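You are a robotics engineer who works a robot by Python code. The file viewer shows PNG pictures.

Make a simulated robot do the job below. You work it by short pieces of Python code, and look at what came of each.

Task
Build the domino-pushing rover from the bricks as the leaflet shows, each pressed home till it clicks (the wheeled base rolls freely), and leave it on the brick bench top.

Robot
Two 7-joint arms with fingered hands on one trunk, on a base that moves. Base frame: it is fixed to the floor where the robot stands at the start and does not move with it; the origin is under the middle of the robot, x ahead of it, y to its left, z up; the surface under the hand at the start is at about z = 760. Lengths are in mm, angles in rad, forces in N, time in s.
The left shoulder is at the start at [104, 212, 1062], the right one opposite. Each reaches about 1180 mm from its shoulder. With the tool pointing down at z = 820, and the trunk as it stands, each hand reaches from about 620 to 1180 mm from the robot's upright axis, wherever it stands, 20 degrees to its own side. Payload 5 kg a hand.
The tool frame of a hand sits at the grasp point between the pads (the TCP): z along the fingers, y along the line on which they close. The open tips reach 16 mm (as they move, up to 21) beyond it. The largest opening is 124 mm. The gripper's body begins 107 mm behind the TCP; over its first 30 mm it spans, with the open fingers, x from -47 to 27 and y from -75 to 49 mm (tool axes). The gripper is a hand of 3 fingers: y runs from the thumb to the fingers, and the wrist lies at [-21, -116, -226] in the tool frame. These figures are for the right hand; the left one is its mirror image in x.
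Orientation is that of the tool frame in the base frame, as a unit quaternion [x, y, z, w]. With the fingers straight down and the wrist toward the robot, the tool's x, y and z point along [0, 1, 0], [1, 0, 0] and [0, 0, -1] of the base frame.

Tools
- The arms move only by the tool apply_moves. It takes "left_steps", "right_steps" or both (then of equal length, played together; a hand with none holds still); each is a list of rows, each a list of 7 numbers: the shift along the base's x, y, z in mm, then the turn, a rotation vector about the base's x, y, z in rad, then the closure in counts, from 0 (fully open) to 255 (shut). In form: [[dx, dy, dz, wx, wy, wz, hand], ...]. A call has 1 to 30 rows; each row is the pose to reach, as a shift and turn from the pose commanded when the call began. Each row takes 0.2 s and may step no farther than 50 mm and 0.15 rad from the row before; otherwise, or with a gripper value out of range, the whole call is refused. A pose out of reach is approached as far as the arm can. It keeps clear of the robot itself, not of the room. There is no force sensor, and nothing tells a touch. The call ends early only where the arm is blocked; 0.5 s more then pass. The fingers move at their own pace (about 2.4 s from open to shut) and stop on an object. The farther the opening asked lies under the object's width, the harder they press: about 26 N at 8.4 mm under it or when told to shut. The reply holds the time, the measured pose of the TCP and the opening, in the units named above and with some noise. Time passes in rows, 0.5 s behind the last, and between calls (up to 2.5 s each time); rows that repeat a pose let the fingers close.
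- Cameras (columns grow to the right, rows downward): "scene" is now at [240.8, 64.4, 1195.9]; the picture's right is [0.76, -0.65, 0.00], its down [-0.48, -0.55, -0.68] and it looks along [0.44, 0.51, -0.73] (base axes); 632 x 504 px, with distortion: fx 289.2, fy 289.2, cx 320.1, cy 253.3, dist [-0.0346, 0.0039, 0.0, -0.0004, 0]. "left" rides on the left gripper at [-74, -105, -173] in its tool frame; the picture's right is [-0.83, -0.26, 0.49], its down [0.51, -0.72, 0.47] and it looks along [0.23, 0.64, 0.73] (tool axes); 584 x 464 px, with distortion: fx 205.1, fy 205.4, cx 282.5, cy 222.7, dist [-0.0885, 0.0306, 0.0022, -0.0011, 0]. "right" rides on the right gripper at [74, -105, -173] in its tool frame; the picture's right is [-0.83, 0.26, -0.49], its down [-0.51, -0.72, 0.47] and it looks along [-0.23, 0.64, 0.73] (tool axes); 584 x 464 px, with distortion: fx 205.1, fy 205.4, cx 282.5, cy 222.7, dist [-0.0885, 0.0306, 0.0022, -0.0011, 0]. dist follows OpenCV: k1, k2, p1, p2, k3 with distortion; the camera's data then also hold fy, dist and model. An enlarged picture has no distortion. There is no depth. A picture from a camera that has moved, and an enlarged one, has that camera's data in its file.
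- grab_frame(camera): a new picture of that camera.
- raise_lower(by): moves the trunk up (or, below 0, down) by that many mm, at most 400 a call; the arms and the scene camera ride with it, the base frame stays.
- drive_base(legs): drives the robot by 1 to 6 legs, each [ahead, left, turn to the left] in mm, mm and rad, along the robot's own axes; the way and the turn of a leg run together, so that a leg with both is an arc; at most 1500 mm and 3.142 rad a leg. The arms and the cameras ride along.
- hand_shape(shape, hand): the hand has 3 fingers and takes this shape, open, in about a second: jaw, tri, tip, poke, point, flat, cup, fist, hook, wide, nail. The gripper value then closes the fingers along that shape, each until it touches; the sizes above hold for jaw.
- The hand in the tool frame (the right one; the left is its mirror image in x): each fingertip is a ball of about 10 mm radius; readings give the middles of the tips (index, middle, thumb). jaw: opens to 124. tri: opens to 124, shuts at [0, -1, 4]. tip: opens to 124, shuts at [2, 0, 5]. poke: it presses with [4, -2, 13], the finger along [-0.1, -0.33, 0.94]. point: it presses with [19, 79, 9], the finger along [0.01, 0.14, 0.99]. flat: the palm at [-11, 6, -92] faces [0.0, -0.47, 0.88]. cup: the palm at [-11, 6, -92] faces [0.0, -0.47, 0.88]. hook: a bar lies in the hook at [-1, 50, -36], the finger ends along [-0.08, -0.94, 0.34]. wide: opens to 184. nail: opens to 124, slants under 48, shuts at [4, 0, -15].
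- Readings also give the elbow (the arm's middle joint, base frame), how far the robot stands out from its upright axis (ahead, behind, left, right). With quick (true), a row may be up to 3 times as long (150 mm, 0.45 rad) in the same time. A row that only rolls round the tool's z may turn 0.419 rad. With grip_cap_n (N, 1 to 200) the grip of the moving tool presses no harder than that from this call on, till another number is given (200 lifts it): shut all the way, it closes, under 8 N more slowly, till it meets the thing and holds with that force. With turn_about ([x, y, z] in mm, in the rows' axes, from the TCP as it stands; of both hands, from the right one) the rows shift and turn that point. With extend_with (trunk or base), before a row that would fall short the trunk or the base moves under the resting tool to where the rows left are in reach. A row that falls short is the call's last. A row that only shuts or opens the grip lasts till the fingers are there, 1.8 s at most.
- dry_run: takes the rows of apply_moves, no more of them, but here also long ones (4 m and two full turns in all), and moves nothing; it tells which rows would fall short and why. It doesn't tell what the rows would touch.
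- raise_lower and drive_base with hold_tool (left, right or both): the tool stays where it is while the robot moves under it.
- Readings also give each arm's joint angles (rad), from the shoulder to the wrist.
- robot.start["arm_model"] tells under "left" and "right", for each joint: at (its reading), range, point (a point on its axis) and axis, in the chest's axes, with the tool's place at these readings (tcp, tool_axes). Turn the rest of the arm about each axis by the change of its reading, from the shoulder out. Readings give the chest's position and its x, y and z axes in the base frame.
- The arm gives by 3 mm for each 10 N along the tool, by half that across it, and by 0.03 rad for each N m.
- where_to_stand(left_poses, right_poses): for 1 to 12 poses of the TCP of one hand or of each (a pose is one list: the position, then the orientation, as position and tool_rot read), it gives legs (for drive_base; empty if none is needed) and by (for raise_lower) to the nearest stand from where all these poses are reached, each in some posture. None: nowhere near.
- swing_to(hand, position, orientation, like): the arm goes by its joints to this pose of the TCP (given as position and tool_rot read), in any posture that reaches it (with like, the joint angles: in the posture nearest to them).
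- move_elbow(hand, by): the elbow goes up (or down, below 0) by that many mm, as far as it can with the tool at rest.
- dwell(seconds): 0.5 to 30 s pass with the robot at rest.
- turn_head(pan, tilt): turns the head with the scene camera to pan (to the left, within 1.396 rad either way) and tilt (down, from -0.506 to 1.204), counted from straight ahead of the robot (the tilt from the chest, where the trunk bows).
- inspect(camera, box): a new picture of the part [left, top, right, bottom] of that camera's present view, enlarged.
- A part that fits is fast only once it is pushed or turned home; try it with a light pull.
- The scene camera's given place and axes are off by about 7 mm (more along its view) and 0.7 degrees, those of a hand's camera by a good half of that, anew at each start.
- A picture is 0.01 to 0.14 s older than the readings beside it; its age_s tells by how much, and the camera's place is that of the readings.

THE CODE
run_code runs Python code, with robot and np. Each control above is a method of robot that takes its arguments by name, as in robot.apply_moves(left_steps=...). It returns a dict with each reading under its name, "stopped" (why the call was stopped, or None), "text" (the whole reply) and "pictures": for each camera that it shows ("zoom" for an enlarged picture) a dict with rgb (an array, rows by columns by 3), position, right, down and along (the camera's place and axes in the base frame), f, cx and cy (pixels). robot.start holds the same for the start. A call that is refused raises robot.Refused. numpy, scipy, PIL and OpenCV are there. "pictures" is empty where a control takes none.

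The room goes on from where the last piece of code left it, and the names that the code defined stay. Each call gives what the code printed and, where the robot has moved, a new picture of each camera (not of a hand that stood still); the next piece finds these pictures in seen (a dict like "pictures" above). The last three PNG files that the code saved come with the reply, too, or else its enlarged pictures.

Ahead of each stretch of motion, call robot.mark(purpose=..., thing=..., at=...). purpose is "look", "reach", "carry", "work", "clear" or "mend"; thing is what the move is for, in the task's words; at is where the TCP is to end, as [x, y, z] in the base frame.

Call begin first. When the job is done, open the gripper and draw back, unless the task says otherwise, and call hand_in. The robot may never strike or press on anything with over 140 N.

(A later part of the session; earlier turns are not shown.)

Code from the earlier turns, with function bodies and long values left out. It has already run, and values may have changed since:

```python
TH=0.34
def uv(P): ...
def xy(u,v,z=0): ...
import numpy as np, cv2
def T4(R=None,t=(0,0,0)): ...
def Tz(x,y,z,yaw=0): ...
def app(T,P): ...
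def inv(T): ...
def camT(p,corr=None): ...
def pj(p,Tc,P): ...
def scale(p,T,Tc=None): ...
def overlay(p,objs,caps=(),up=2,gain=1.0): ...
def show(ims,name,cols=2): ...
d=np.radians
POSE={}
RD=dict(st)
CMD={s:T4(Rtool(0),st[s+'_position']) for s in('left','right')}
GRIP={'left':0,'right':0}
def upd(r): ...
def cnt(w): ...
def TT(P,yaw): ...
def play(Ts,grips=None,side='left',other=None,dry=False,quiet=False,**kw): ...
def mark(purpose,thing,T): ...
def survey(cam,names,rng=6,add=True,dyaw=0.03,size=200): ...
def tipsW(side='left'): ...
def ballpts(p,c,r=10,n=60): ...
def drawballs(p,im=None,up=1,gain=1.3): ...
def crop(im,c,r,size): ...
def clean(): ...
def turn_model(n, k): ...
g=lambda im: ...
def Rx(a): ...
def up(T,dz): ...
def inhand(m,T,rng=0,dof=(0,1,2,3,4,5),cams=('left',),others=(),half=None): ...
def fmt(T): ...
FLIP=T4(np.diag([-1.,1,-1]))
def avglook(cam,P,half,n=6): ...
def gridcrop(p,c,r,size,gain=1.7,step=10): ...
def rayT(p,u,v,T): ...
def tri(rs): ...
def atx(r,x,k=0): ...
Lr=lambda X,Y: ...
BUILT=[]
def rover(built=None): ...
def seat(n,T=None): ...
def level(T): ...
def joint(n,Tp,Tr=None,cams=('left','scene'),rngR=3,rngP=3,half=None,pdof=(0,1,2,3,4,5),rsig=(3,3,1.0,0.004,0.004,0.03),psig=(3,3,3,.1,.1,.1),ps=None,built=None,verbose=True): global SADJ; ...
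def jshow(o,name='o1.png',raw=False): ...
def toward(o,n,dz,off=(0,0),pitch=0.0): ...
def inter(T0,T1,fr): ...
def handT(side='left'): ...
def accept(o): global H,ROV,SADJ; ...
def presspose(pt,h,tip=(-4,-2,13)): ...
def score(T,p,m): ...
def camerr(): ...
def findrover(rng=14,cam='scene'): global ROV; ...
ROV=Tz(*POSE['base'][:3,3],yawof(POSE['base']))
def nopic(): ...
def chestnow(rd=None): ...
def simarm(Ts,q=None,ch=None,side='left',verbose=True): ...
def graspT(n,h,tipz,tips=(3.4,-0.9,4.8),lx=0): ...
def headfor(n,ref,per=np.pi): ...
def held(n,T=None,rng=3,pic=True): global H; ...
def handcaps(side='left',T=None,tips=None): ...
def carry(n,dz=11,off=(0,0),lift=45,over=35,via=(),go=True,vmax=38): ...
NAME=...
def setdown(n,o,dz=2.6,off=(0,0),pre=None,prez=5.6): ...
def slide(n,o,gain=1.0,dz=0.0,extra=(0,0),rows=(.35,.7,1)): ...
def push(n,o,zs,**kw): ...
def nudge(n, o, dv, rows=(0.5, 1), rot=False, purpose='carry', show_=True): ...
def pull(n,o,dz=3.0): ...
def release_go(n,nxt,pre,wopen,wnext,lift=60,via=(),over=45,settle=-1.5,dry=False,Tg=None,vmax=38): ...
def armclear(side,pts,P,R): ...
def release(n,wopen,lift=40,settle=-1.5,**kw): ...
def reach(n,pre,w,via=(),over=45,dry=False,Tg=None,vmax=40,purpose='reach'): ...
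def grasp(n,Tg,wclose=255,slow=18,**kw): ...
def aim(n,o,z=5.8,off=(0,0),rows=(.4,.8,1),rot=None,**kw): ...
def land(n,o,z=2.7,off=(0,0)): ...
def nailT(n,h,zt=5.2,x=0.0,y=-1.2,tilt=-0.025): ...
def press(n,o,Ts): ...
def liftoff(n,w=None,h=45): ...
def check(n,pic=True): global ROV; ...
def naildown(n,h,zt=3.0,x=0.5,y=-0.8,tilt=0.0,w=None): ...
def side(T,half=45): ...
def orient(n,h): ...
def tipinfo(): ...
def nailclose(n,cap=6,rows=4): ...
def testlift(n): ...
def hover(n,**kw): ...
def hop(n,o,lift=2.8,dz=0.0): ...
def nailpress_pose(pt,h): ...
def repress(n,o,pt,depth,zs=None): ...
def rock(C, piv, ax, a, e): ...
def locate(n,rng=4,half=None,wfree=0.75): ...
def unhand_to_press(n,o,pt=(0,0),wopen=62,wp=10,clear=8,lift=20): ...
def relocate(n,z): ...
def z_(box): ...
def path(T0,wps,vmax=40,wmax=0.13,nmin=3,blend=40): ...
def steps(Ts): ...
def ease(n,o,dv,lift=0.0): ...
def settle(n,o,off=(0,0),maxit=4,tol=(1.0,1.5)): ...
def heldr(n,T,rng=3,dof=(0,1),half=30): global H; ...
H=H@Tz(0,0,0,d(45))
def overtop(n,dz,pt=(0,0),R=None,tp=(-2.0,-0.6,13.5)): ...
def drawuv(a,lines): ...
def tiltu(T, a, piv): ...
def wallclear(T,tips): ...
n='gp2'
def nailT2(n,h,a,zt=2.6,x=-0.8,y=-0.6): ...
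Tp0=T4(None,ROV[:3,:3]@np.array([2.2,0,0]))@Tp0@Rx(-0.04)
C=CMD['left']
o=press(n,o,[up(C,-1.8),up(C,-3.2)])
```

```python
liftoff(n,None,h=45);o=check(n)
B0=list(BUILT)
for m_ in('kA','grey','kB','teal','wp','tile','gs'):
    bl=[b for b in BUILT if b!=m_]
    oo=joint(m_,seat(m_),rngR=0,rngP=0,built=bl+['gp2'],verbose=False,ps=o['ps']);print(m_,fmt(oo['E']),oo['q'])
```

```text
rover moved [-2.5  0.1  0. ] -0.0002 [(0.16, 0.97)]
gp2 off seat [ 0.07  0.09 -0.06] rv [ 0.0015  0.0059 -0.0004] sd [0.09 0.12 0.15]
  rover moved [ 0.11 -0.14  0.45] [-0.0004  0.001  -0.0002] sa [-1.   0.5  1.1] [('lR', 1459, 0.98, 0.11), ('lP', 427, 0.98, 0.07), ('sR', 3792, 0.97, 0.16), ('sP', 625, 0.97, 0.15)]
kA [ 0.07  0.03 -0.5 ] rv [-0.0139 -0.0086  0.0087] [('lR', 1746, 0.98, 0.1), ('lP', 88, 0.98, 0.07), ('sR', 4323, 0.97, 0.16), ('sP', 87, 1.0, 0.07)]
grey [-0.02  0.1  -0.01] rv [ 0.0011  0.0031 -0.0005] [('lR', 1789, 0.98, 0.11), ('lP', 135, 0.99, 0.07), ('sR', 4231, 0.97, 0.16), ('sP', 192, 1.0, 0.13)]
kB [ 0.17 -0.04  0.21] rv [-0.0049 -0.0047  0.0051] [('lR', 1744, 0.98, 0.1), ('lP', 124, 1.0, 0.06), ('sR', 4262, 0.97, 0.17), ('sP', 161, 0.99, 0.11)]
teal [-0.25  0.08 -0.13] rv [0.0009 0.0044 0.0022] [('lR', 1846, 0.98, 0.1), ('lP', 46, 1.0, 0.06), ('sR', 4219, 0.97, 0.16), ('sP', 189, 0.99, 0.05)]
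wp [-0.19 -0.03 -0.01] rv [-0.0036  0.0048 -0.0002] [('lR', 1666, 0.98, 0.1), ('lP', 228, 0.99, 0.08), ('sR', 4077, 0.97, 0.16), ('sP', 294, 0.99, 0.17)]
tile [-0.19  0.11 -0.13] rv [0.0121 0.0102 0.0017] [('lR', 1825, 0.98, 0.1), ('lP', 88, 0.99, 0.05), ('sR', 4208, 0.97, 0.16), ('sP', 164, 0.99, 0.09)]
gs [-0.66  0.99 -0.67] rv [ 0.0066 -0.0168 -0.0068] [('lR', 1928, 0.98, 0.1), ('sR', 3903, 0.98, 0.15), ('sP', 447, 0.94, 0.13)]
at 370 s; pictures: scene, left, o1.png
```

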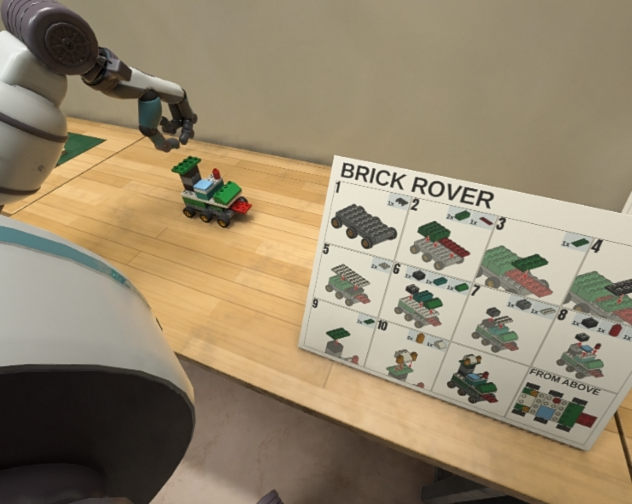

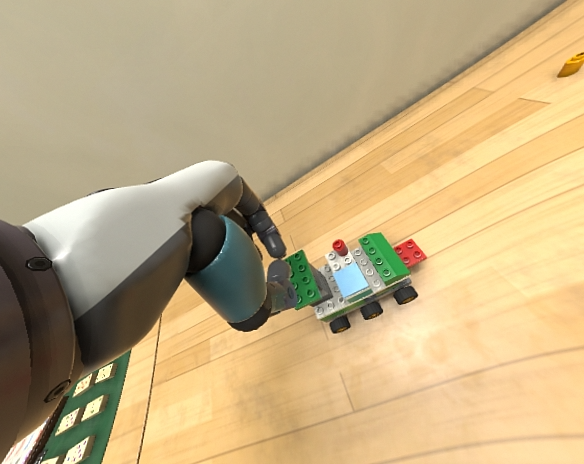

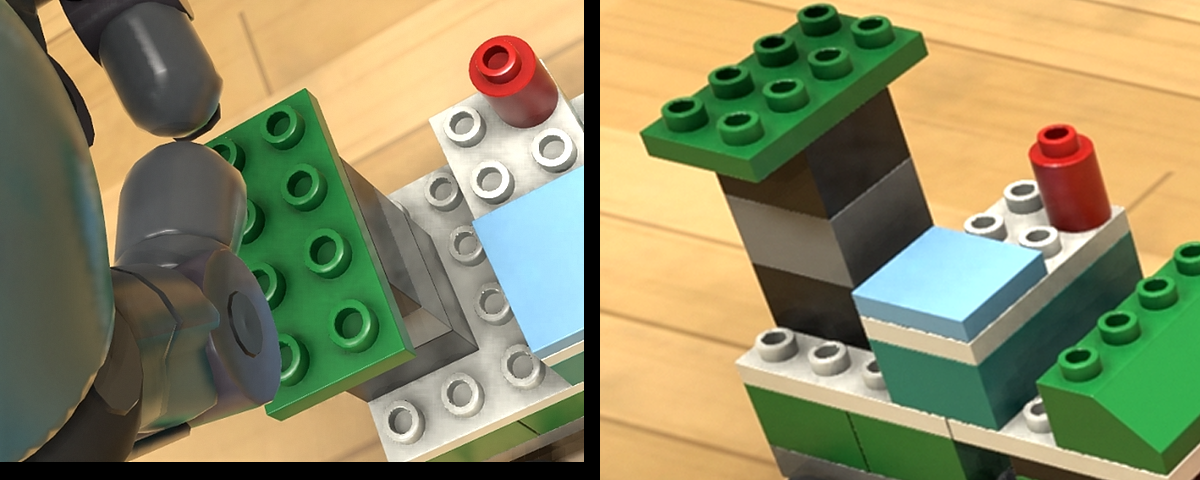

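```python
BUILT.append(n)
n='ws';h=headfor(n,-11,2*np.pi);print(np.degrees(h-TH),uv(POSE[n][:3,3]))
# part x = -(tool x); put the middle of the pinch at part x = -2
Tg=graspT(n,h,15.8,tips=(-1.1-2.0,-1.2,4.8));print(np.round(app(inv(POSE[n])@Tg,np.array([[-2.5,21,4.8],[0.3,-23.5,3.2]])),1))
pre=up(Tg,38)
vias=[TT(xy(850,420,915),d(-20)+TH),up(pre,50)]
Ts=path(CMD['left'],vias+[pre],vmax=42,wmax=0.135,blend=60);steps(Ts);S=simarm(Ts+[Tg]);play(Ts+[Tg],dry=True)
for s,T_ in list(zip(S,Ts+[Tg]))[::2]:print(np.round(uv(T_[:3,3])),round(T_[2,3]),np.round(s[0],2),np.round(uv(s[1][3])),round(s[1][3][2]),round(s[2],1),round(s[3]))
nopic()
```

```text
-10.945428289813762 [878.68855206 109.87222166]
[[ -0.6  22.2  15.8]
 [ -3.4 -22.3  17.4]]
max step 41.0 0.047 rows 18
sim: end elbow [698. 557.] 1179 lowest elbow over bench 900 leaflet clear 48 err 0.0 q [-0.5   2.29  0.9   1.95  0.99 -1.08  1.61]
19 rows: every row is in reach
left fingertips at the last pose, as now bent (base frame): [[804.0, 396.0, 794.0], [786.0, 412.0, 837.0], [779.0, 395.0, 796.0]]
[752. 685.] 920 [-0.1   0.94  1.38  2.19  1.17 -1.6   0.37] [304. 847.] 873 0.0 271
[777. 617.] 919 [-0.09  1.05  1.27  2.22  1.18 -1.56  0.45] [345. 851.] 900 0.0 215
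[805. 540.] 917 [-0.08  1.19  1.14  2.21  1.19 -1.48  0.55] [399. 851.] 943 0.0 158
[834. 463.] 916 [-0.08  1.37  1.02  2.18  1.22 -1.36  0.64] [457. 840.] 1002 0.0 113
[853. 385.] 909 [-0.11  1.57  0.93  2.15  1.21 -1.25  0.8 ] [516. 812.] 1068 0.0 84
[861. 304.] 898 [-0.18  1.79  0.9   2.14  1.17 -1.18  1.06] [574. 761.] 1133 0.0 84
[869. 224.] 885 [-0.27  2.    0.9   2.09  1.14 -1.14  1.28] [627. 689.] 1181 0.0 87
[877. 143.] 873 [-0.35  2.2   0.93  2.    1.14 -1.14  1.45] [669. 605.] 1209 0.0 79
[880. 113.] 828 [-0.43  2.28  0.93  1.96  1.08 -1.11  1.55] [689. 566.] 1199 0.0 63
[880. 113.] 781 [-0.5   2.29  0.9   1.95  0.99 -1.08  1.61] [698. 557.] 1179 0.0 48
at 370 s; pictures: scene, o1.png
```

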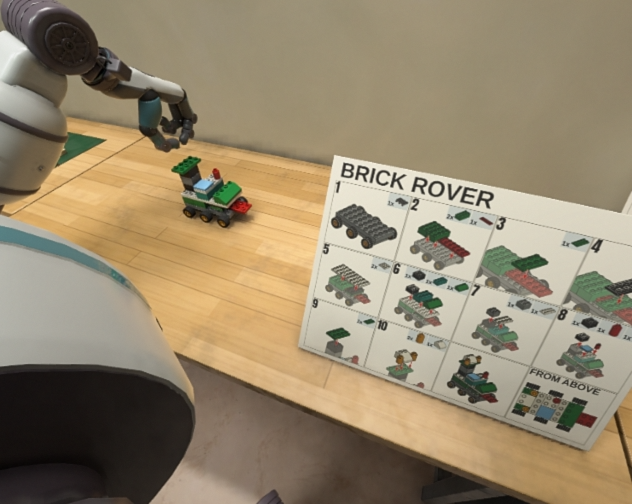

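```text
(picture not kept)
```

```python
mark('reach',NAME[n],Tg);r=robot.hand_shape(shape='tip',hand='left');upd(r);GRIP['left']=0
play(Ts,cnt(46));locate(n,half=40)
```

```text
left t 375.1 pos [790.4, 401.0, 817.5] uv [879. 114.] err [-2.1  1.1 -1.1] [ 0.005  0.003 -0.   ] w 46.0 tips [[-1.2, 32.8, 5.7], [12.8, -4.7, -57.2], [-0.1, -33.7, 2.6]] elb [694. 568.] 1187.3 q [-0.466, 2.271, 0.953, 1.965, 1.054, -1.127, 1.553]  
ws shift [-2.   0.5] -0.001 [(0.1, 0.9)] free z 0.3
at 375 s; pictures: scene, left, o1.png
```

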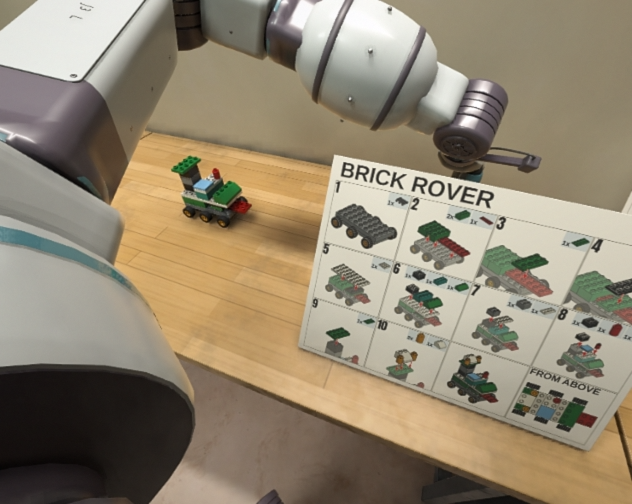

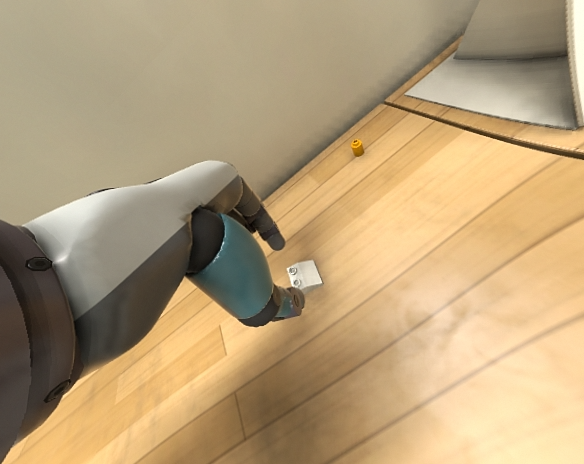

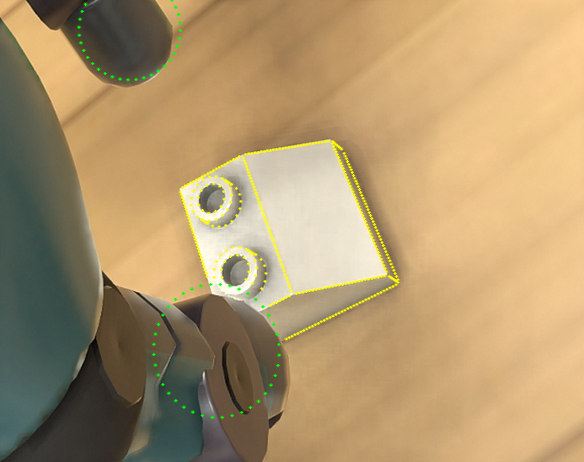

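```python
h=headfor(n,-11,2*np.pi);Tg=graspT(n,h,16.3,tips=(-3.0,-1.2,4.8));mark('reach',NAME[n],Tg)
play(path(CMD['left'],[up(Tg,18),Tg],vmax=22,blend=10));camerr();T=held(n);tipinfo()
```

```text
left t 376.3 pos [791.2, 400.2, 779.7] uv [879. 113.] err [ 0.7 -0.  -1.4] [0.005 0.003 0.   ] w 46.0 tips [[-1.2, 32.8, 5.7], [12.8, -4.7, -57.2], [-0.1, -33.7, 2.6]] elb [699. 560.] 1172.2 q [-0.515, 2.283, 0.927, 1.958, 0.991, -1.096, 1.604]  
cam-based err [-1.58  0.31 -1.92]
ws world [789.89 396.33 759.61] rv [ 0.0139  0.0033 -1.418 ] in hand [-4.44  0.36 19.54] rv [-0.0107  0.004  -0.0036] [(0.1, 0.92)]
index, thumb on part [[-3.2, 32.6, 13.5], [-4.5, -33.9, 17.3]]
at 376 s; pictures: scene, left, o1.png
```

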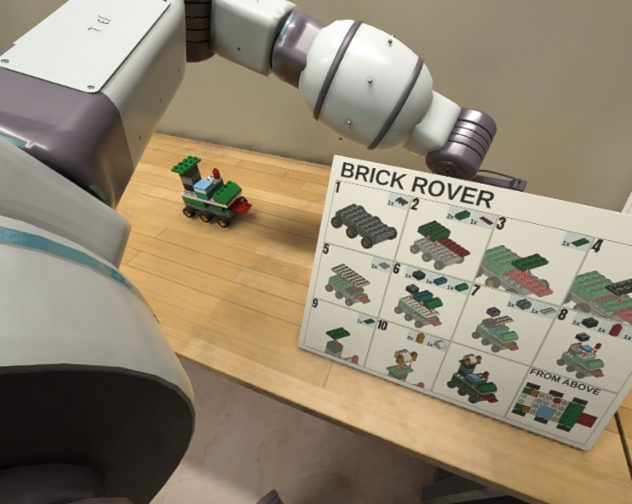

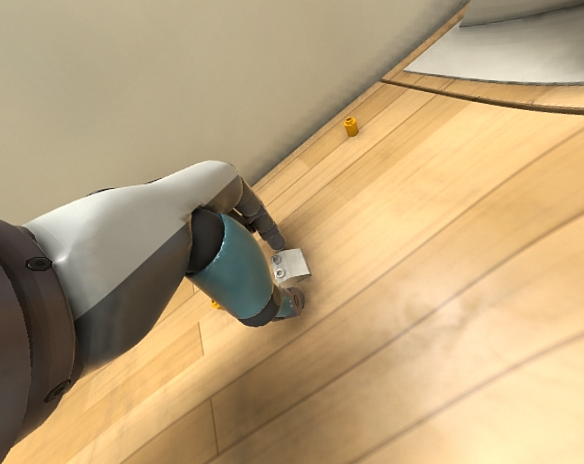

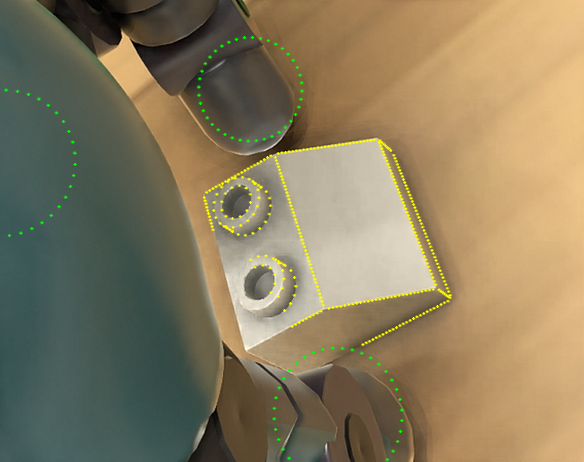

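```python
C=up(CMD['left']@T4(None,(-1.2,0.8,0)),1.7);play([C,C],[GRIP['left'],255],grip_cap_n=200);T=held(n,T);tipinfo()
```

```text
left t 378.2 pos [790.0, 400.5, 782.2] uv [878. 114.] err [-1.5  1.3 -0.6] [0.005 0.003 0.   ] w 27.4 tips [[-2.1, 21.5, 4.5], [13.0, -4.9, -64.0], [1.3, -22.6, 2.7]] elb [697. 560.] 1175.9 q [-0.513, 2.283, 0.929, 1.958, 0.993, -1.096, 1.6]  
ws world [790.13 396.72 761.3 ] rv [ 1.3000e-03  1.9200e-02 -1.4585e+00] in hand [-3.17 -0.32 21.33] rv [0.0076 0.0067 0.0346] [(0.07, 0.92)]
index, thumb on part [[-1.9, 21.6, 17.0], [-3.8, -22.6, 18.4]]
at 378 s; pictures: scene, left, o1.png
```

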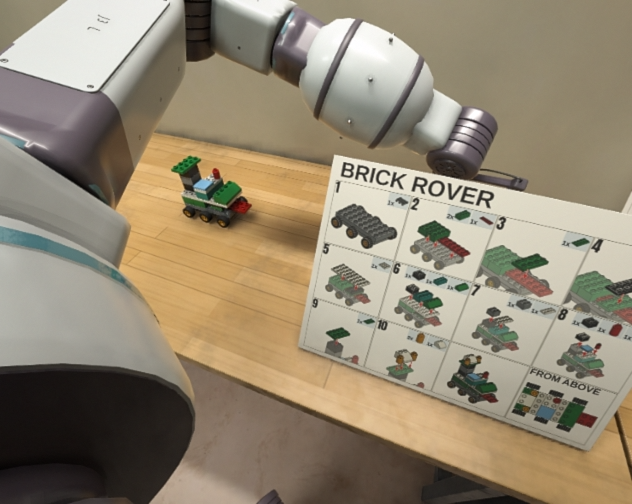

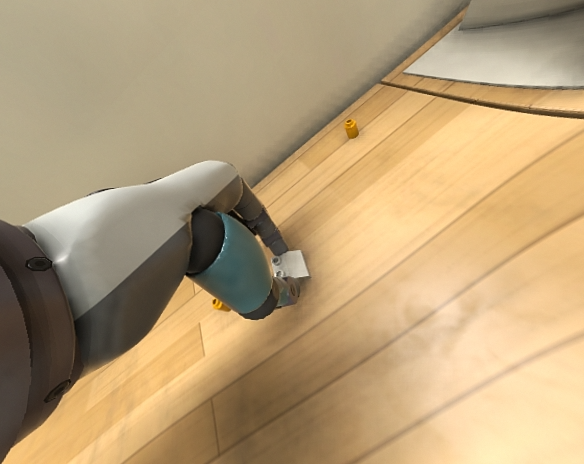

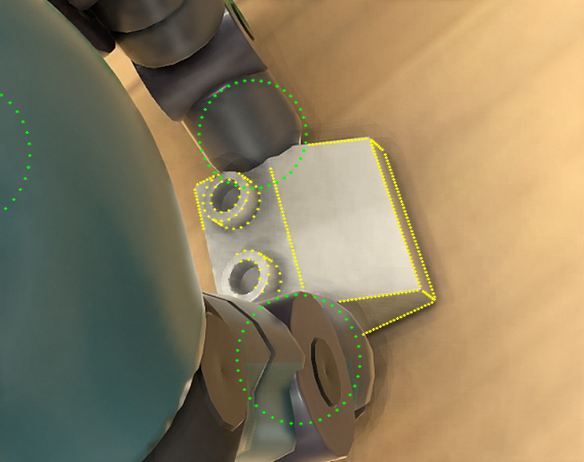

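```python
hov=seat(n)@T4(None,(0,0,8.5))@inv(H);C=CMD['left']
vias=[up(C,75),TT(xy(852,420,925),d(-18)+TH)]
Ts=path(C,vias+[up(hov,28),hov],vmax=41,wmax=0.13,blend=45);Ts=Ts[:-1]+inter(Ts[-2],Ts[-1],[.7,1]);steps(Ts);S=simarm(Ts)
for T_ in Ts[::2]:print(np.round(uv((T_@H)[:3,3])),round((T_@H)[2,3]),end='; ')
assert min(s[3] for s in S)>40
mark('carry',NAME[n],hov);play(Ts);o=joint(n,handT()@H,rngR=4);accept(o);jshow(o);print(fmt(H@FLIP))
```

```text
max step 39.9 0.044 rows 21
sim: end elbow [307. 839.] 855 lowest elbow over bench 884 leaflet clear 50 err 0.0 q [-0.04  0.92  1.36  2.18  1.14 -1.67  0.36]
[878. 109.] 772; [877. 122.] 832; [871. 193.] 855; [864. 270.] 872; [857. 348.] 889; [846. 425.] 903; [819. 500.] 908; [791. 574.] 912; [763. 649.] 916; [745. 696.] 900; [745. 696.] 891; left t 382.7 pos [467.5, 909.7, 911.4] uv [744. 702.] err [-1.8  1.7 -0.6] [0.006 0.003 0.001] w 26.7 tips [[-3.3, 21.5, 5.4], [13.4, -3.5, -71.5], [-0.7, -23.1, 3.1]] elb [299. 844.] 859.2 q [-0.068, 0.92, 1.375, 2.183, 1.143, -1.66, 0.368]  
ws off seat [-2.59 -2.88  8.84] rv [ 0.0055 -0.0267  0.0029] sd [0.11 0.17 0.16]
  rover moved [0.29 2.25 0.88] [ 0.      0.0015 -0.0003] sa [1.  0.6 2.2] [('lR', 1927, 0.98, 0.11), ('lP', 208, 0.93, 0.08), ('sR', 4274, 0.96, 0.16), ('sP', 227, 0.9, 0.19)]
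[-4.75 -0.   21.24] rv [ 0.0028 -0.0249  0.0345]
at 383 s; pictures: scene, left, o1.png
```

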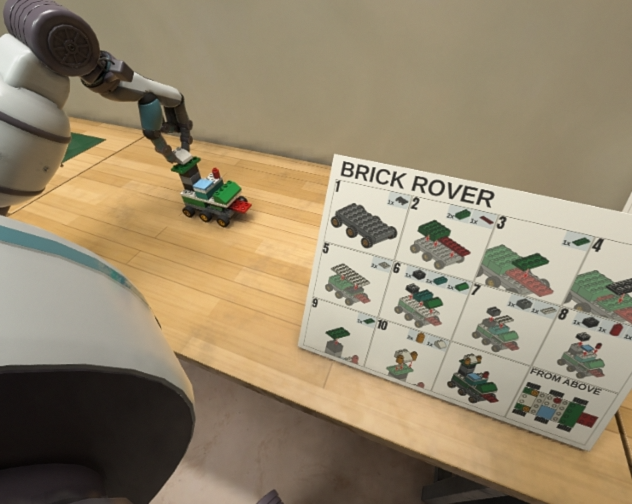

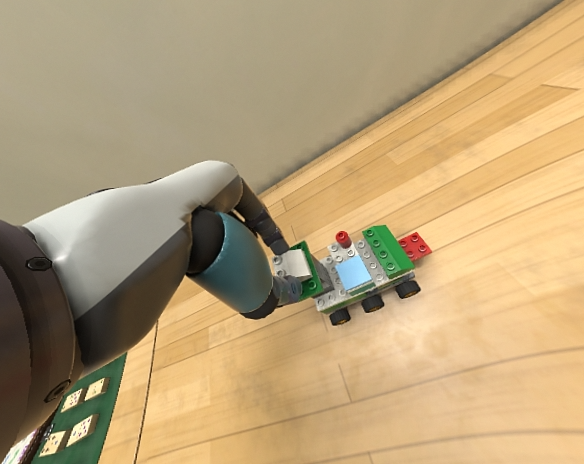

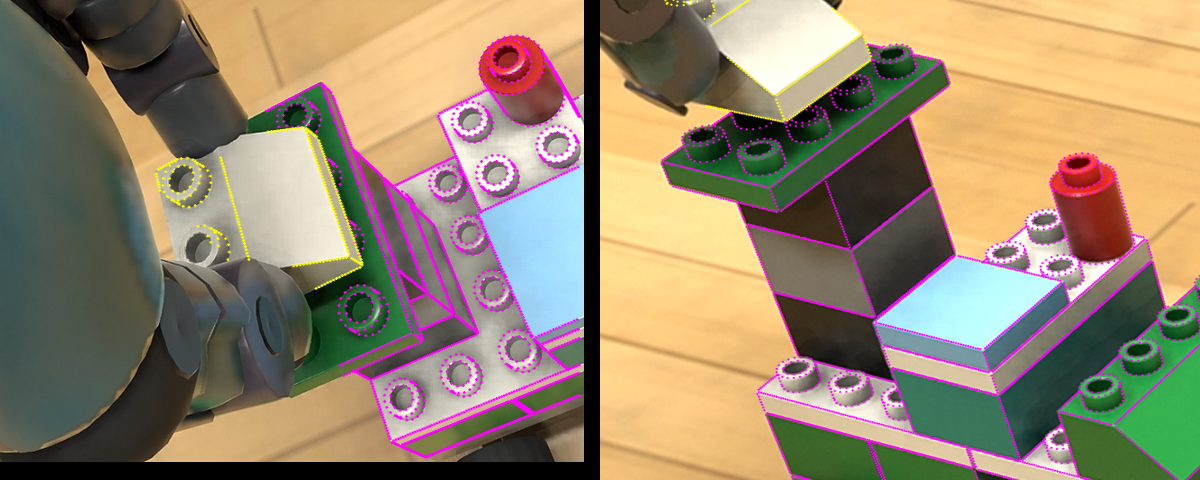

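```python
def jshow(o,name='o1.png',raw=False):
    objs=[(o['mr'],o['Tr'])]+([(o['m'],o['Tp'])] if o['m'] else []);ims=[]
    for p in o['ps']:
        if p['cam']=='scene':
            c=pj(p,camT(p),objs[-1][1][:3,3]*.95+.05*o['Tr'][:3,3])[0];R=int(scale(p,o['Tr'])*72)
            ims.append(crop(cv2.resize(g(p['rgb']*.8),None,fx=2,fy=2,interpolation=cv2.INTER_CUBIC) if raw else overlay(p,objs,o['caps'],up=2,gain=1.3),c*2,R*2,600)[60:540])
        else:ims.append(p['rgb'] if raw else overlay(p,objs,o['caps'],up=1))
    show(ims,name,3)
o=settle(n,o)
```

```text
left t 383.7 pos [472.0, 904.5, 908.4] uv [747. 695.] err [-1.1 -1.6 -0.6] [-0.003  0.     0.005] w 26.7 tips [[-3.3, 21.5, 5.4], [13.4, -3.5, -71.5], [-0.7, -23.1, 3.1]] elb [306. 844.] 863.1 q [-0.073, 0.934, 1.358, 2.19, 1.127, -1.66, 0.38]  
ws off seat [2.21 0.51 6.04] rv [-0.0025 -0.0086  0.0059] sd [0.11 0.17 0.16]
  rover moved [ 0.62 -1.22 -0.97] [ 0.0003  0.0003 -0.0011] sa [0.2 0.2 0.9] [('lR', 1639, 0.97, 0.1), ('lP', 196, 0.94, 0.08), ('sR', 4221, 0.97, 0.15), ('sP', 223, 0.91, 0.17)]
{'cmd': array([ 2.59,  2.88, -2.94]), 'act': array([ 4.8 ,  3.38, -2.8 ]), 'dread': array([ 3.41, -0.37, -0.  ]), 'rot': True}
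left t 384.4 pos [471.7, 907.9, 908.0] uv [747. 699.] err [-0.2 -0.2 -0.8] [-0.003  0.     0.003] w 26.7 tips [[-3.3, 21.5, 5.4], [13.4, -3.5, -71.5], [-0.7, -23.1, 3.1]] elb [306. 844.] 863.1 q [-0.073, 0.932, 1.36, 2.185, 1.129, -1.658, 0.375]  
ws off seat [-0.12  0.86  5.87] rv [-0.0019 -0.0094  0.0043] sd [0.11 0.17 0.16]
  rover moved [-0.8  -0.39 -0.36] [-0.0004  0.0008  0.0008] sa [-0.4  0.6  0.8] [('lR', 1824, 0.98, 0.11), ('lP', 189, 0.9, 0.09), ('sR', 4226, 0.97, 0.15), ('sP', 220, 0.89, 0.18)]
{'cmd': array([-2.21, -0.51, -0.14]), 'act': array([-2.32,  0.36, -0.17]), 'dread': array([-1.11,  1.3 , -0.26]), 'rot': False}
left t 385.3 pos [471.9, 908.0, 907.3] uv [748. 699.] err [0.7 0.3 1.6] [-0.003  0.     0.003] w 26.7 tips [[-3.3, 21.5, 5.4], [13.4, -3.5, -71.5], [-3.0, -24.2, 3.0]] elb [306. 844.] 860.3 q [-0.073, 0.929, 1.358, 2.187, 1.126, -1.656, 0.375]  
ws off seat [1.13 0.97 4.15] rv [ 0.0065 -0.0094  0.0749] sd [0.1  0.17 0.16]
  rover moved [ 0.96  0.11 -0.64] [ 0.0004  0.0009 -0.0006] sa [-0.1  0.1  0. ] [('lR', 1719, 0.98, 0.1), ('lP', 225, 0.95, 0.07), ('sR', 4208, 0.97, 0.15), ('sP', 236, 0.93, 0.15)]
{'cmd': array([ 0.12, -0.86, -3.17]), 'act': array([ 1.24,  0.11, -1.71]), 'land': True}
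at 385 s; pictures: scene, left, o1.png
```

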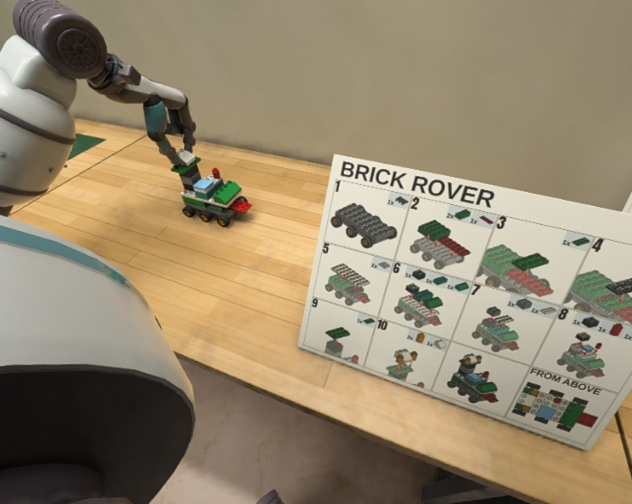

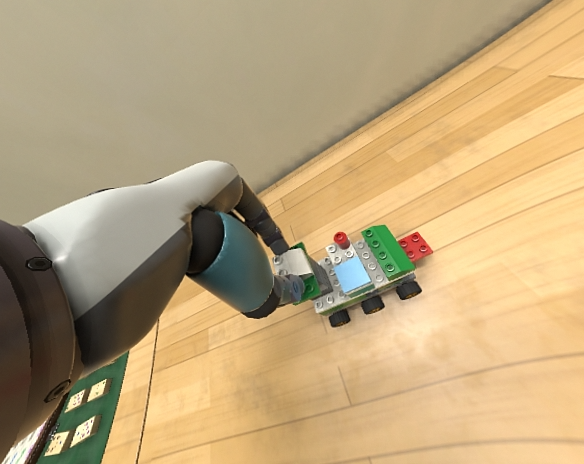

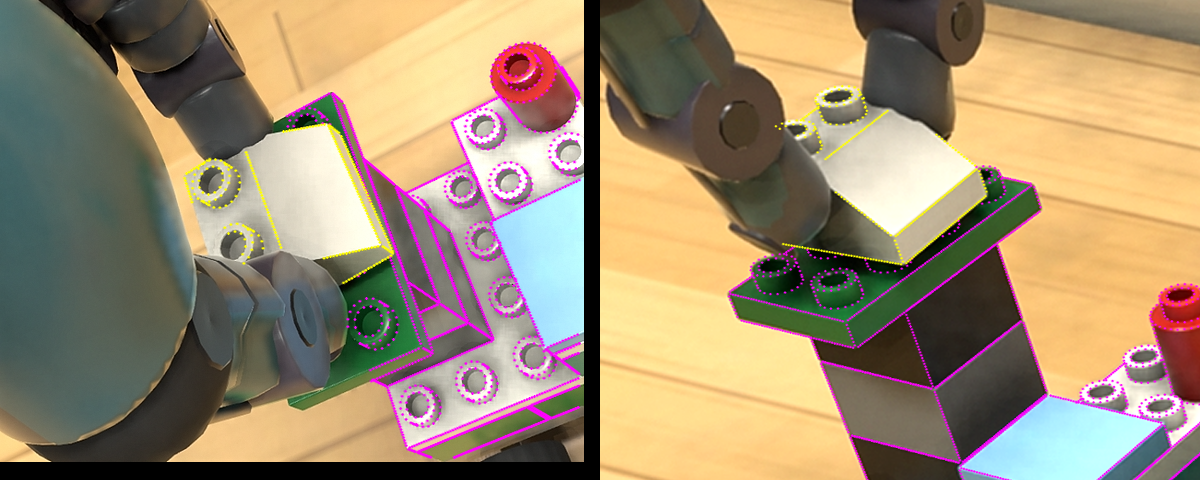

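```python
o=nudge(n,o,(0,0,3.3),purpose='work');tipinfo()
```

```text
left t 386.3 pos [469.4, 907.5, 907.9] uv [745. 699.] err [-1.8 -0.2 -1.1] [-0.003  0.     0.005] w 26.6 tips [[-3.3, 21.5, 5.4], [13.4, -3.5, -71.5], [-3.0, -24.2, 3.0]] elb [306. 844.] 860.3 q [-0.073, 0.929, 1.361, 2.19, 1.129, -1.662, 0.377]  
ws off seat [ 1.27 -0.85  5.84] rv [ 0.0099 -0.0172  0.057 ] sd [0.1  0.17 0.16]
  rover moved [0.8  1.14 0.73] [0.0003 0.0009 0.0006] sa [ 1.2 -0.2  0.8] [('lR', 1796, 0.98, 0.11), ('lP', 236, 0.91, 0.08), ('sR', 4216, 0.97, 0.15), ('sP', 231, 0.88, 0.18)]
{'cmd': array([0. , 0. , 3.3]), 'act': array([ 0.14, -1.82,  1.69]), 'dread': array([-0.32, -2.53, -2.7 ]), 'rot': False}
index, thumb on part [[-1.5, 21.4, 15.7], [-2.5, -24.3, 18.5]]
at 386 s; pictures: scene, o1.png
```

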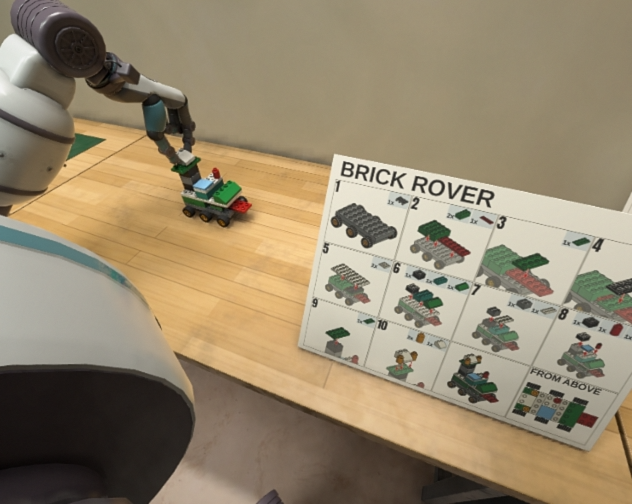

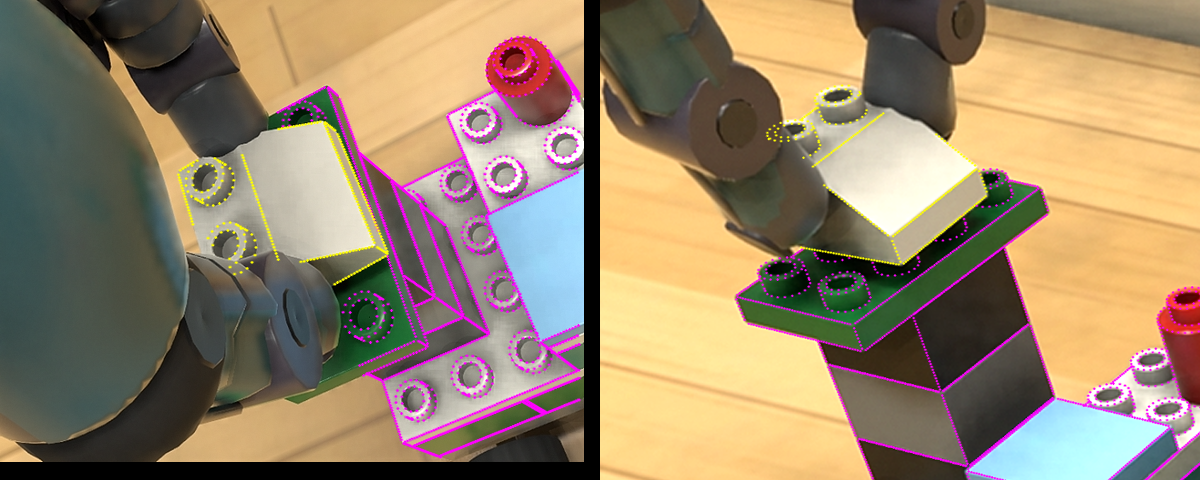

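```python
o=settle(n,o,tol=(0.7,1.0));tipinfo()
```

```text
left t 387.1 pos [472.1, 907.9, 909.3] uv [748. 698.] err [-0.1 -1.1  0.2] [ 0.005  0.001 -0.001] w 26.6 tips [[-3.3, 21.5, 5.4], [13.4, -3.5, -71.5], [-3.0, -24.2, 3.0]] elb [309. 844.] 863.5 q [-0.077, 0.941, 1.365, 2.175, 1.152, -1.656, 0.309]  
ws off seat [-0.46  0.98  6.81] rv [ 0.0004  0.0037 -0.0095] sd [0.1  0.18 0.16]
  rover moved [-1.81  1.22  0.44] [ 0.0017  0.0019 -0.    ] sa [1.3 1.5 1.5] [('lR', 1905, 0.98, 0.12), ('lP', 201, 0.94, 0.07), ('sR', 4270, 0.97, 0.17), ('sP', 224, 0.89, 0.16)]
{'cmd': array([-1.27,  0.85,  0.06]), 'act': array([-1.73,  1.83,  0.97]), 'dread': array([1.44, 1.28, 1.31]), 'rot': True}
left t 387.9 pos [470.5, 907.4, 906.6] uv [746. 699.] err [-0.9 -0.9  1.7] [ 0.005 -0.002  0.003] w 27.0 tips [[-3.3, 21.5, 5.4], [13.4, -3.5, -71.5], [-2.5, -23.0, 2.9]] elb [306. 847.] 863.2 q [-0.077, 0.932, 1.36, 2.18, 1.148, -1.651, 0.309]  
ws off seat [-0.27 -0.24  4.  ] rv [ 0.0059 -0.023  -0.0259] sd [0.1  0.17 0.16]
  rover moved [ 2.69 -2.37  0.18] [-0.0001  0.0007  0.0002] sa [ 0.3 -0.6  1.1] [('lR', 1663, 0.98, 0.11), ('lP', 217, 0.93, 0.08), ('sR', 4209, 0.97, 0.15), ('sP', 231, 0.91, 0.15)]
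{'cmd': array([ 0.46, -0.98, -4.11]), 'act': array([ 0.18, -1.22, -2.81]), 'land': True}
index, thumb on part [[-1.5, 21.2, 15.6], [-2.1, -23.2, 18.6]]
at 388 s; pictures: scene, left, o1.png
```

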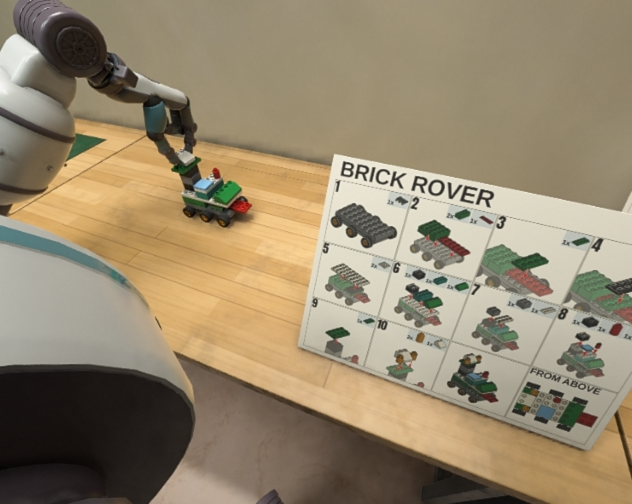

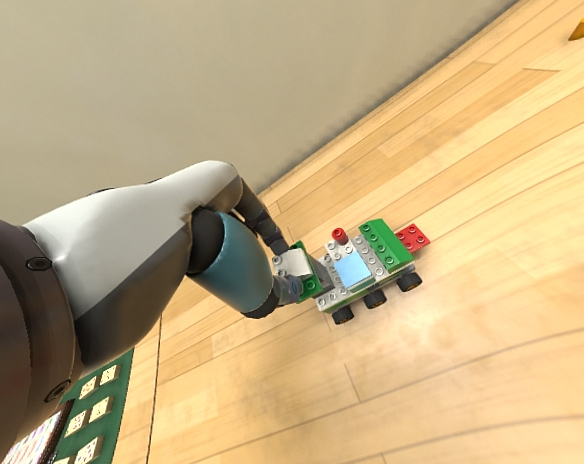

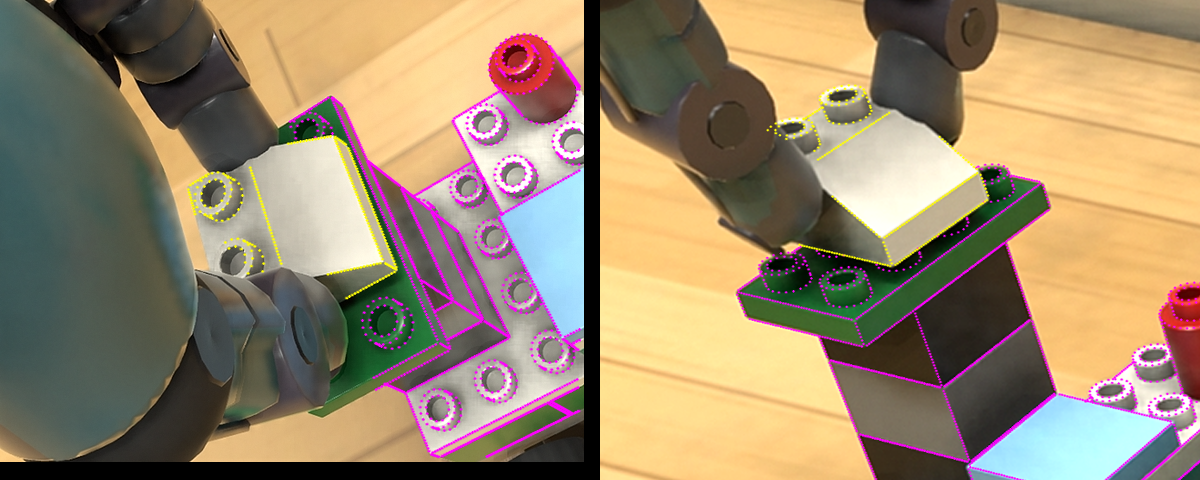

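```python
def twist(n,o,a,dv):
    C=CMD['left'];c=o['Tp'][:3,3];F=T4(None,level(o['Tr'])[:3,:3]@np.array(dv,float))@T4(None,c)@Tz(0,0,0,a)@T4(None,-c)@C
    mark('work',NAME[n],F);play(inter(C,F,[.5,1]));o=joint(n,o['Tp'],rngR=2.5,rngP=2);accept(o);jshow(o);camerr();return o
o=twist(n,o,0.03,(0.1,0.4,-0.2))
```

```text
left t 388.6 pos [470.1, 907.7, 907.1] uv [746. 699.] err [-1.5 -0.6  2.4] [-0.001  0.002  0.003] w 27.0 tips [[-2.3, 22.8, 4.4], [13.4, -3.5, -71.5], [-1.9, -20.7, 3.0]] elb [304. 844.] 863.4 q [-0.077, 0.935, 1.356, 2.182, 1.134, -1.658, 0.344]  
ws off seat [0.17 0.19 3.31] rv [-0.0045 -0.012  -0.0038] sd [0.11 0.16 0.16]
  rover moved [-1.85  1.35 -1.48] [0.0001 0.0021 0.0028] sa [0.7 0.2 0.2] [('lR', 1902, 0.98, 0.11), ('lP', 219, 0.94, 0.08), ('sR', 4218, 0.97, 0.15), ('sP', 228, 0.94, 0.16)]
cam-based err [-0.39  0.46  0.4 ]
at 389 s; pictures: scene, o1.png
```

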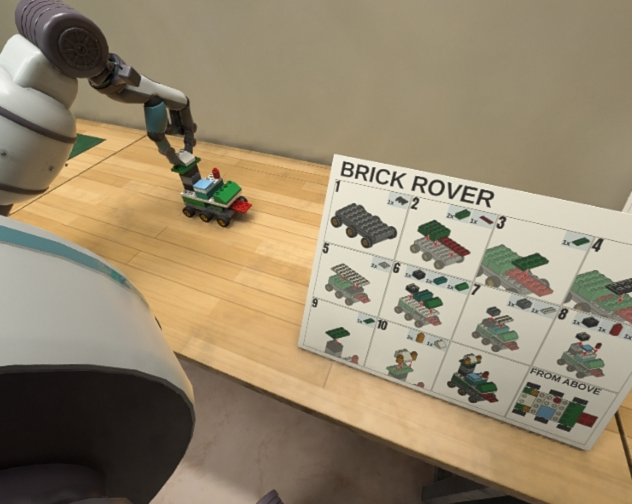

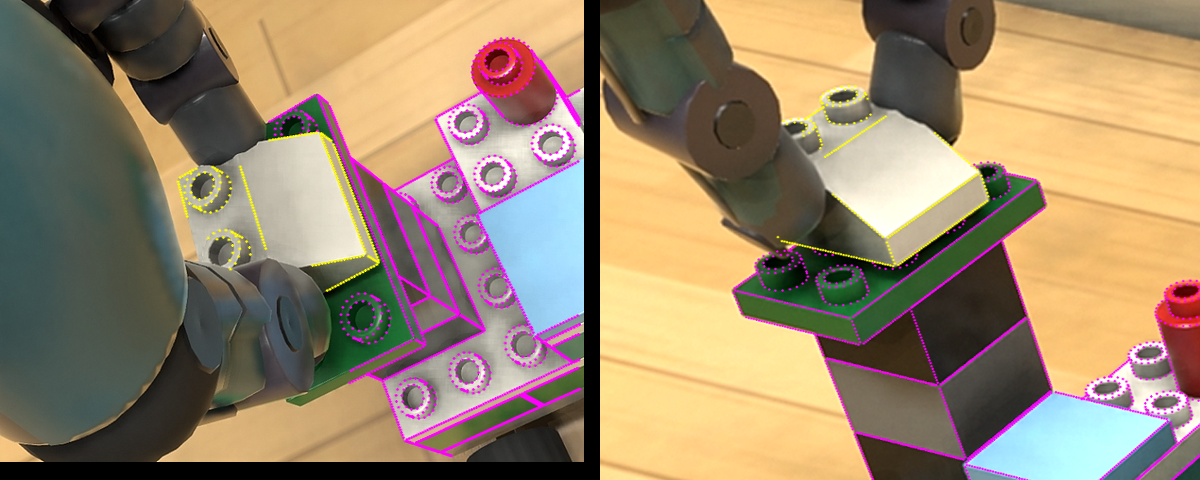

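```python
def push2(n,o,zs,**kw):
    C=CMD['left'];mark('work',NAME[n],up(C,zs[-1]));r=play([up(C,z) for z in zs],**kw)
    o=joint(n,seat(n)@T4(None,(0,0,min(1.5,o['E'][2,3]))),rngR=4,rngP=3,rsig=(3,3,2,.03,.03,.03));jshow(o,raw=True);accept(o);camerr();print('in hand',fmt(H@FLIP),'rover',fmt(o['Tr']));tipinfo();return o
o=push2(n,o,(-2,-4.5,-7,-9))
```

```text
left t 389.6 pos [472.1, 905.8, 901.2] uv [747. 697.] err [ 0.5 -2.5  5.5] [ 0.002 -0.004  0.003] w 26.8 tips [[-2.8, 23.2, 5.2], [13.4, -3.5, -71.5], [-1.4, -22.1, 3.7]] elb [302. 843.] 861.9 q [-0.079, 0.927, 1.347, 2.185, 1.126, -1.648, 0.342]  
ws off seat [ 0.09  0.41 -0.08] rv [ 0.0117 -0.0127 -0.0062] sd [0.1  0.18 0.17]
  rover moved [2.01 0.23 0.21] [ 0.0009  0.0017 -0.0004] sa [ 1.4 -0.4  0.3] [('lR', 1709, 0.97, 0.11), ('lP', 205, 0.93, 0.07), ('sR', 4178, 0.97, 0.15), ('sP', 210, 0.92, 0.15)]
cam-based err [ 0.22 -1.63  6.01]
in hand [-5.17  0.57 20.44] rv [-0.0161 -0.0473  0.0113] rover [488.72 857.28 791.54] rv [ 1.8000e-03  9.0000e-04 -1.2458e+00]
index, thumb on part [[-1.9, 22.8, 15.0], [-2.7, -22.4, 17.3]]
at 390 s; pictures: scene, left, o1.png
```

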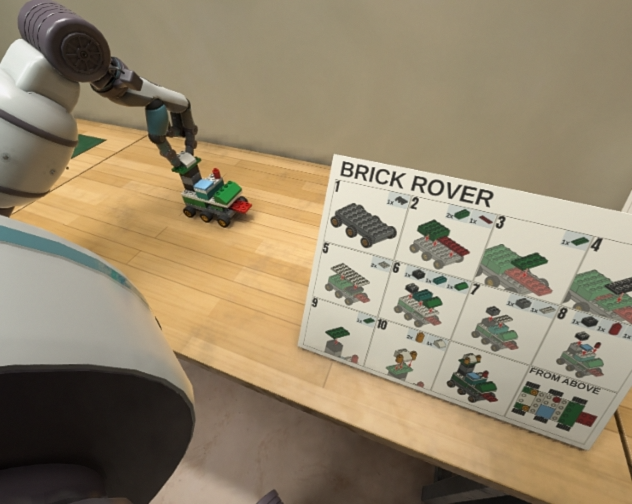

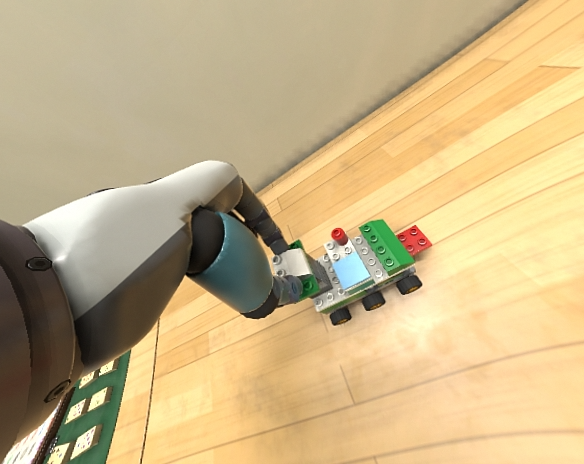

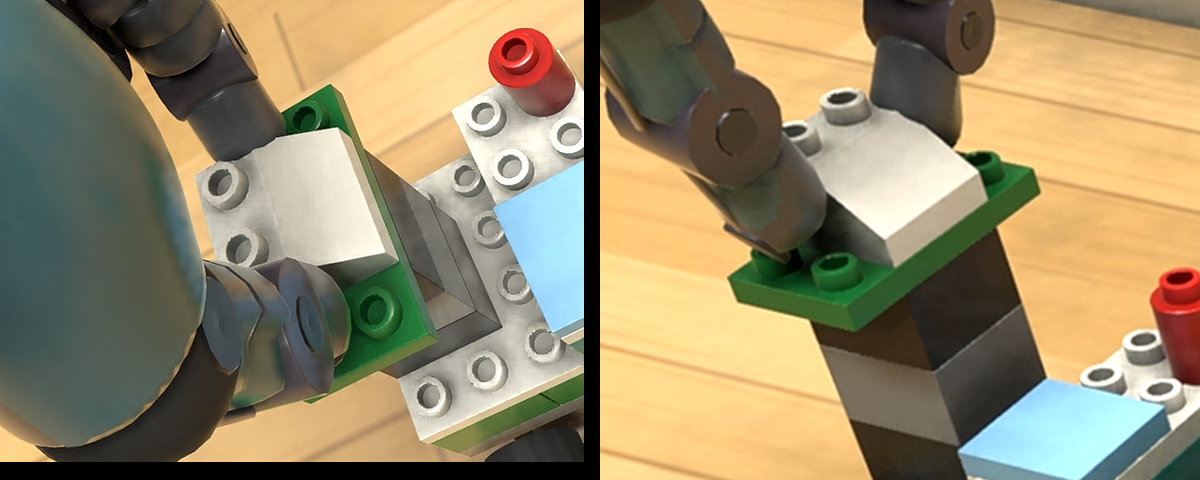

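```python
o=push2(n,o,(-1.5,-2.8))
if abs(o['E'][2,3])<0.4:
    Tn,o2=pull(n,o,3.2);jshow(o2,raw=True)
```

```text
left t 390.3 pos [471.9, 906.1, 900.8] uv [747. 697.] err [ 0.3 -2.2  7.9] [ 0.001 -0.009  0.002] w 27.3 tips [[-3.5, 23.3, 4.9], [13.4, -3.5, -71.5], [-1.4, -22.1, 3.7]] elb [301. 842.] 859.0 q [-0.077, 0.923, 1.346, 2.185, 1.124, -1.642, 0.34]  
ws off seat [ 0.08  0.48 -0.11] rv [ 0.012  -0.0152 -0.0074] sd [0.11 0.19 0.17]
  rover moved [-1.14 -0.58  0.34] [ 0.0002  0.0008 -0.0011] sa [ 0.8 -0.3  0.5] [('lR', 1754, 0.97, 0.11), ('lP', 188, 0.94, 0.06), ('sR', 4181, 0.97, 0.16), ('sP', 200, 0.89, 0.15)]
cam-based err [-0.62 -0.79  8.88]
in hand [-5.    0.65 20.25] rv [-0.013  -0.0506  0.0126] rover [487.8  858.18 791.88] rv [ 6.0000e-04  5.0000e-04 -1.2468e+00]
index, thumb on part [[-1.0, 22.8, 15.1], [-2.5, -22.6, 17.0]]
left t 391.6 pos [472.3, 908.0, 903.8] uv [748. 699.] err [ 0.7 -0.3 -0.7] [-0.002  0.001  0.003] w 27.2 tips [[-3.1, 22.0, 4.5], [13.4, -3.5, -71.5], [-1.2, -23.1, 3.0]] elb [303. 845.] 868.9 q [-0.089, 0.934, 1.354, 2.182, 1.133, -1.646, 0.346]  
ws off seat [0.05 0.35 0.01] rv [ 0.0073 -0.012  -0.0045] sd [0.1  0.18 0.17]
  rover moved [-1.22 -0.15 -2.26] [-0.0063  0.0025 -0.0038] sa [ 0.6  0.  -0.2] [('lR', 1796, 0.97, 0.11), ('lP', 208, 0.92, 0.07), ('sR', 4203, 0.97, 0.16), ('sP', 212, 0.94, 0.15)]
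rover lifted by -0.0
at 392 s; pictures: scene, o1.png
```

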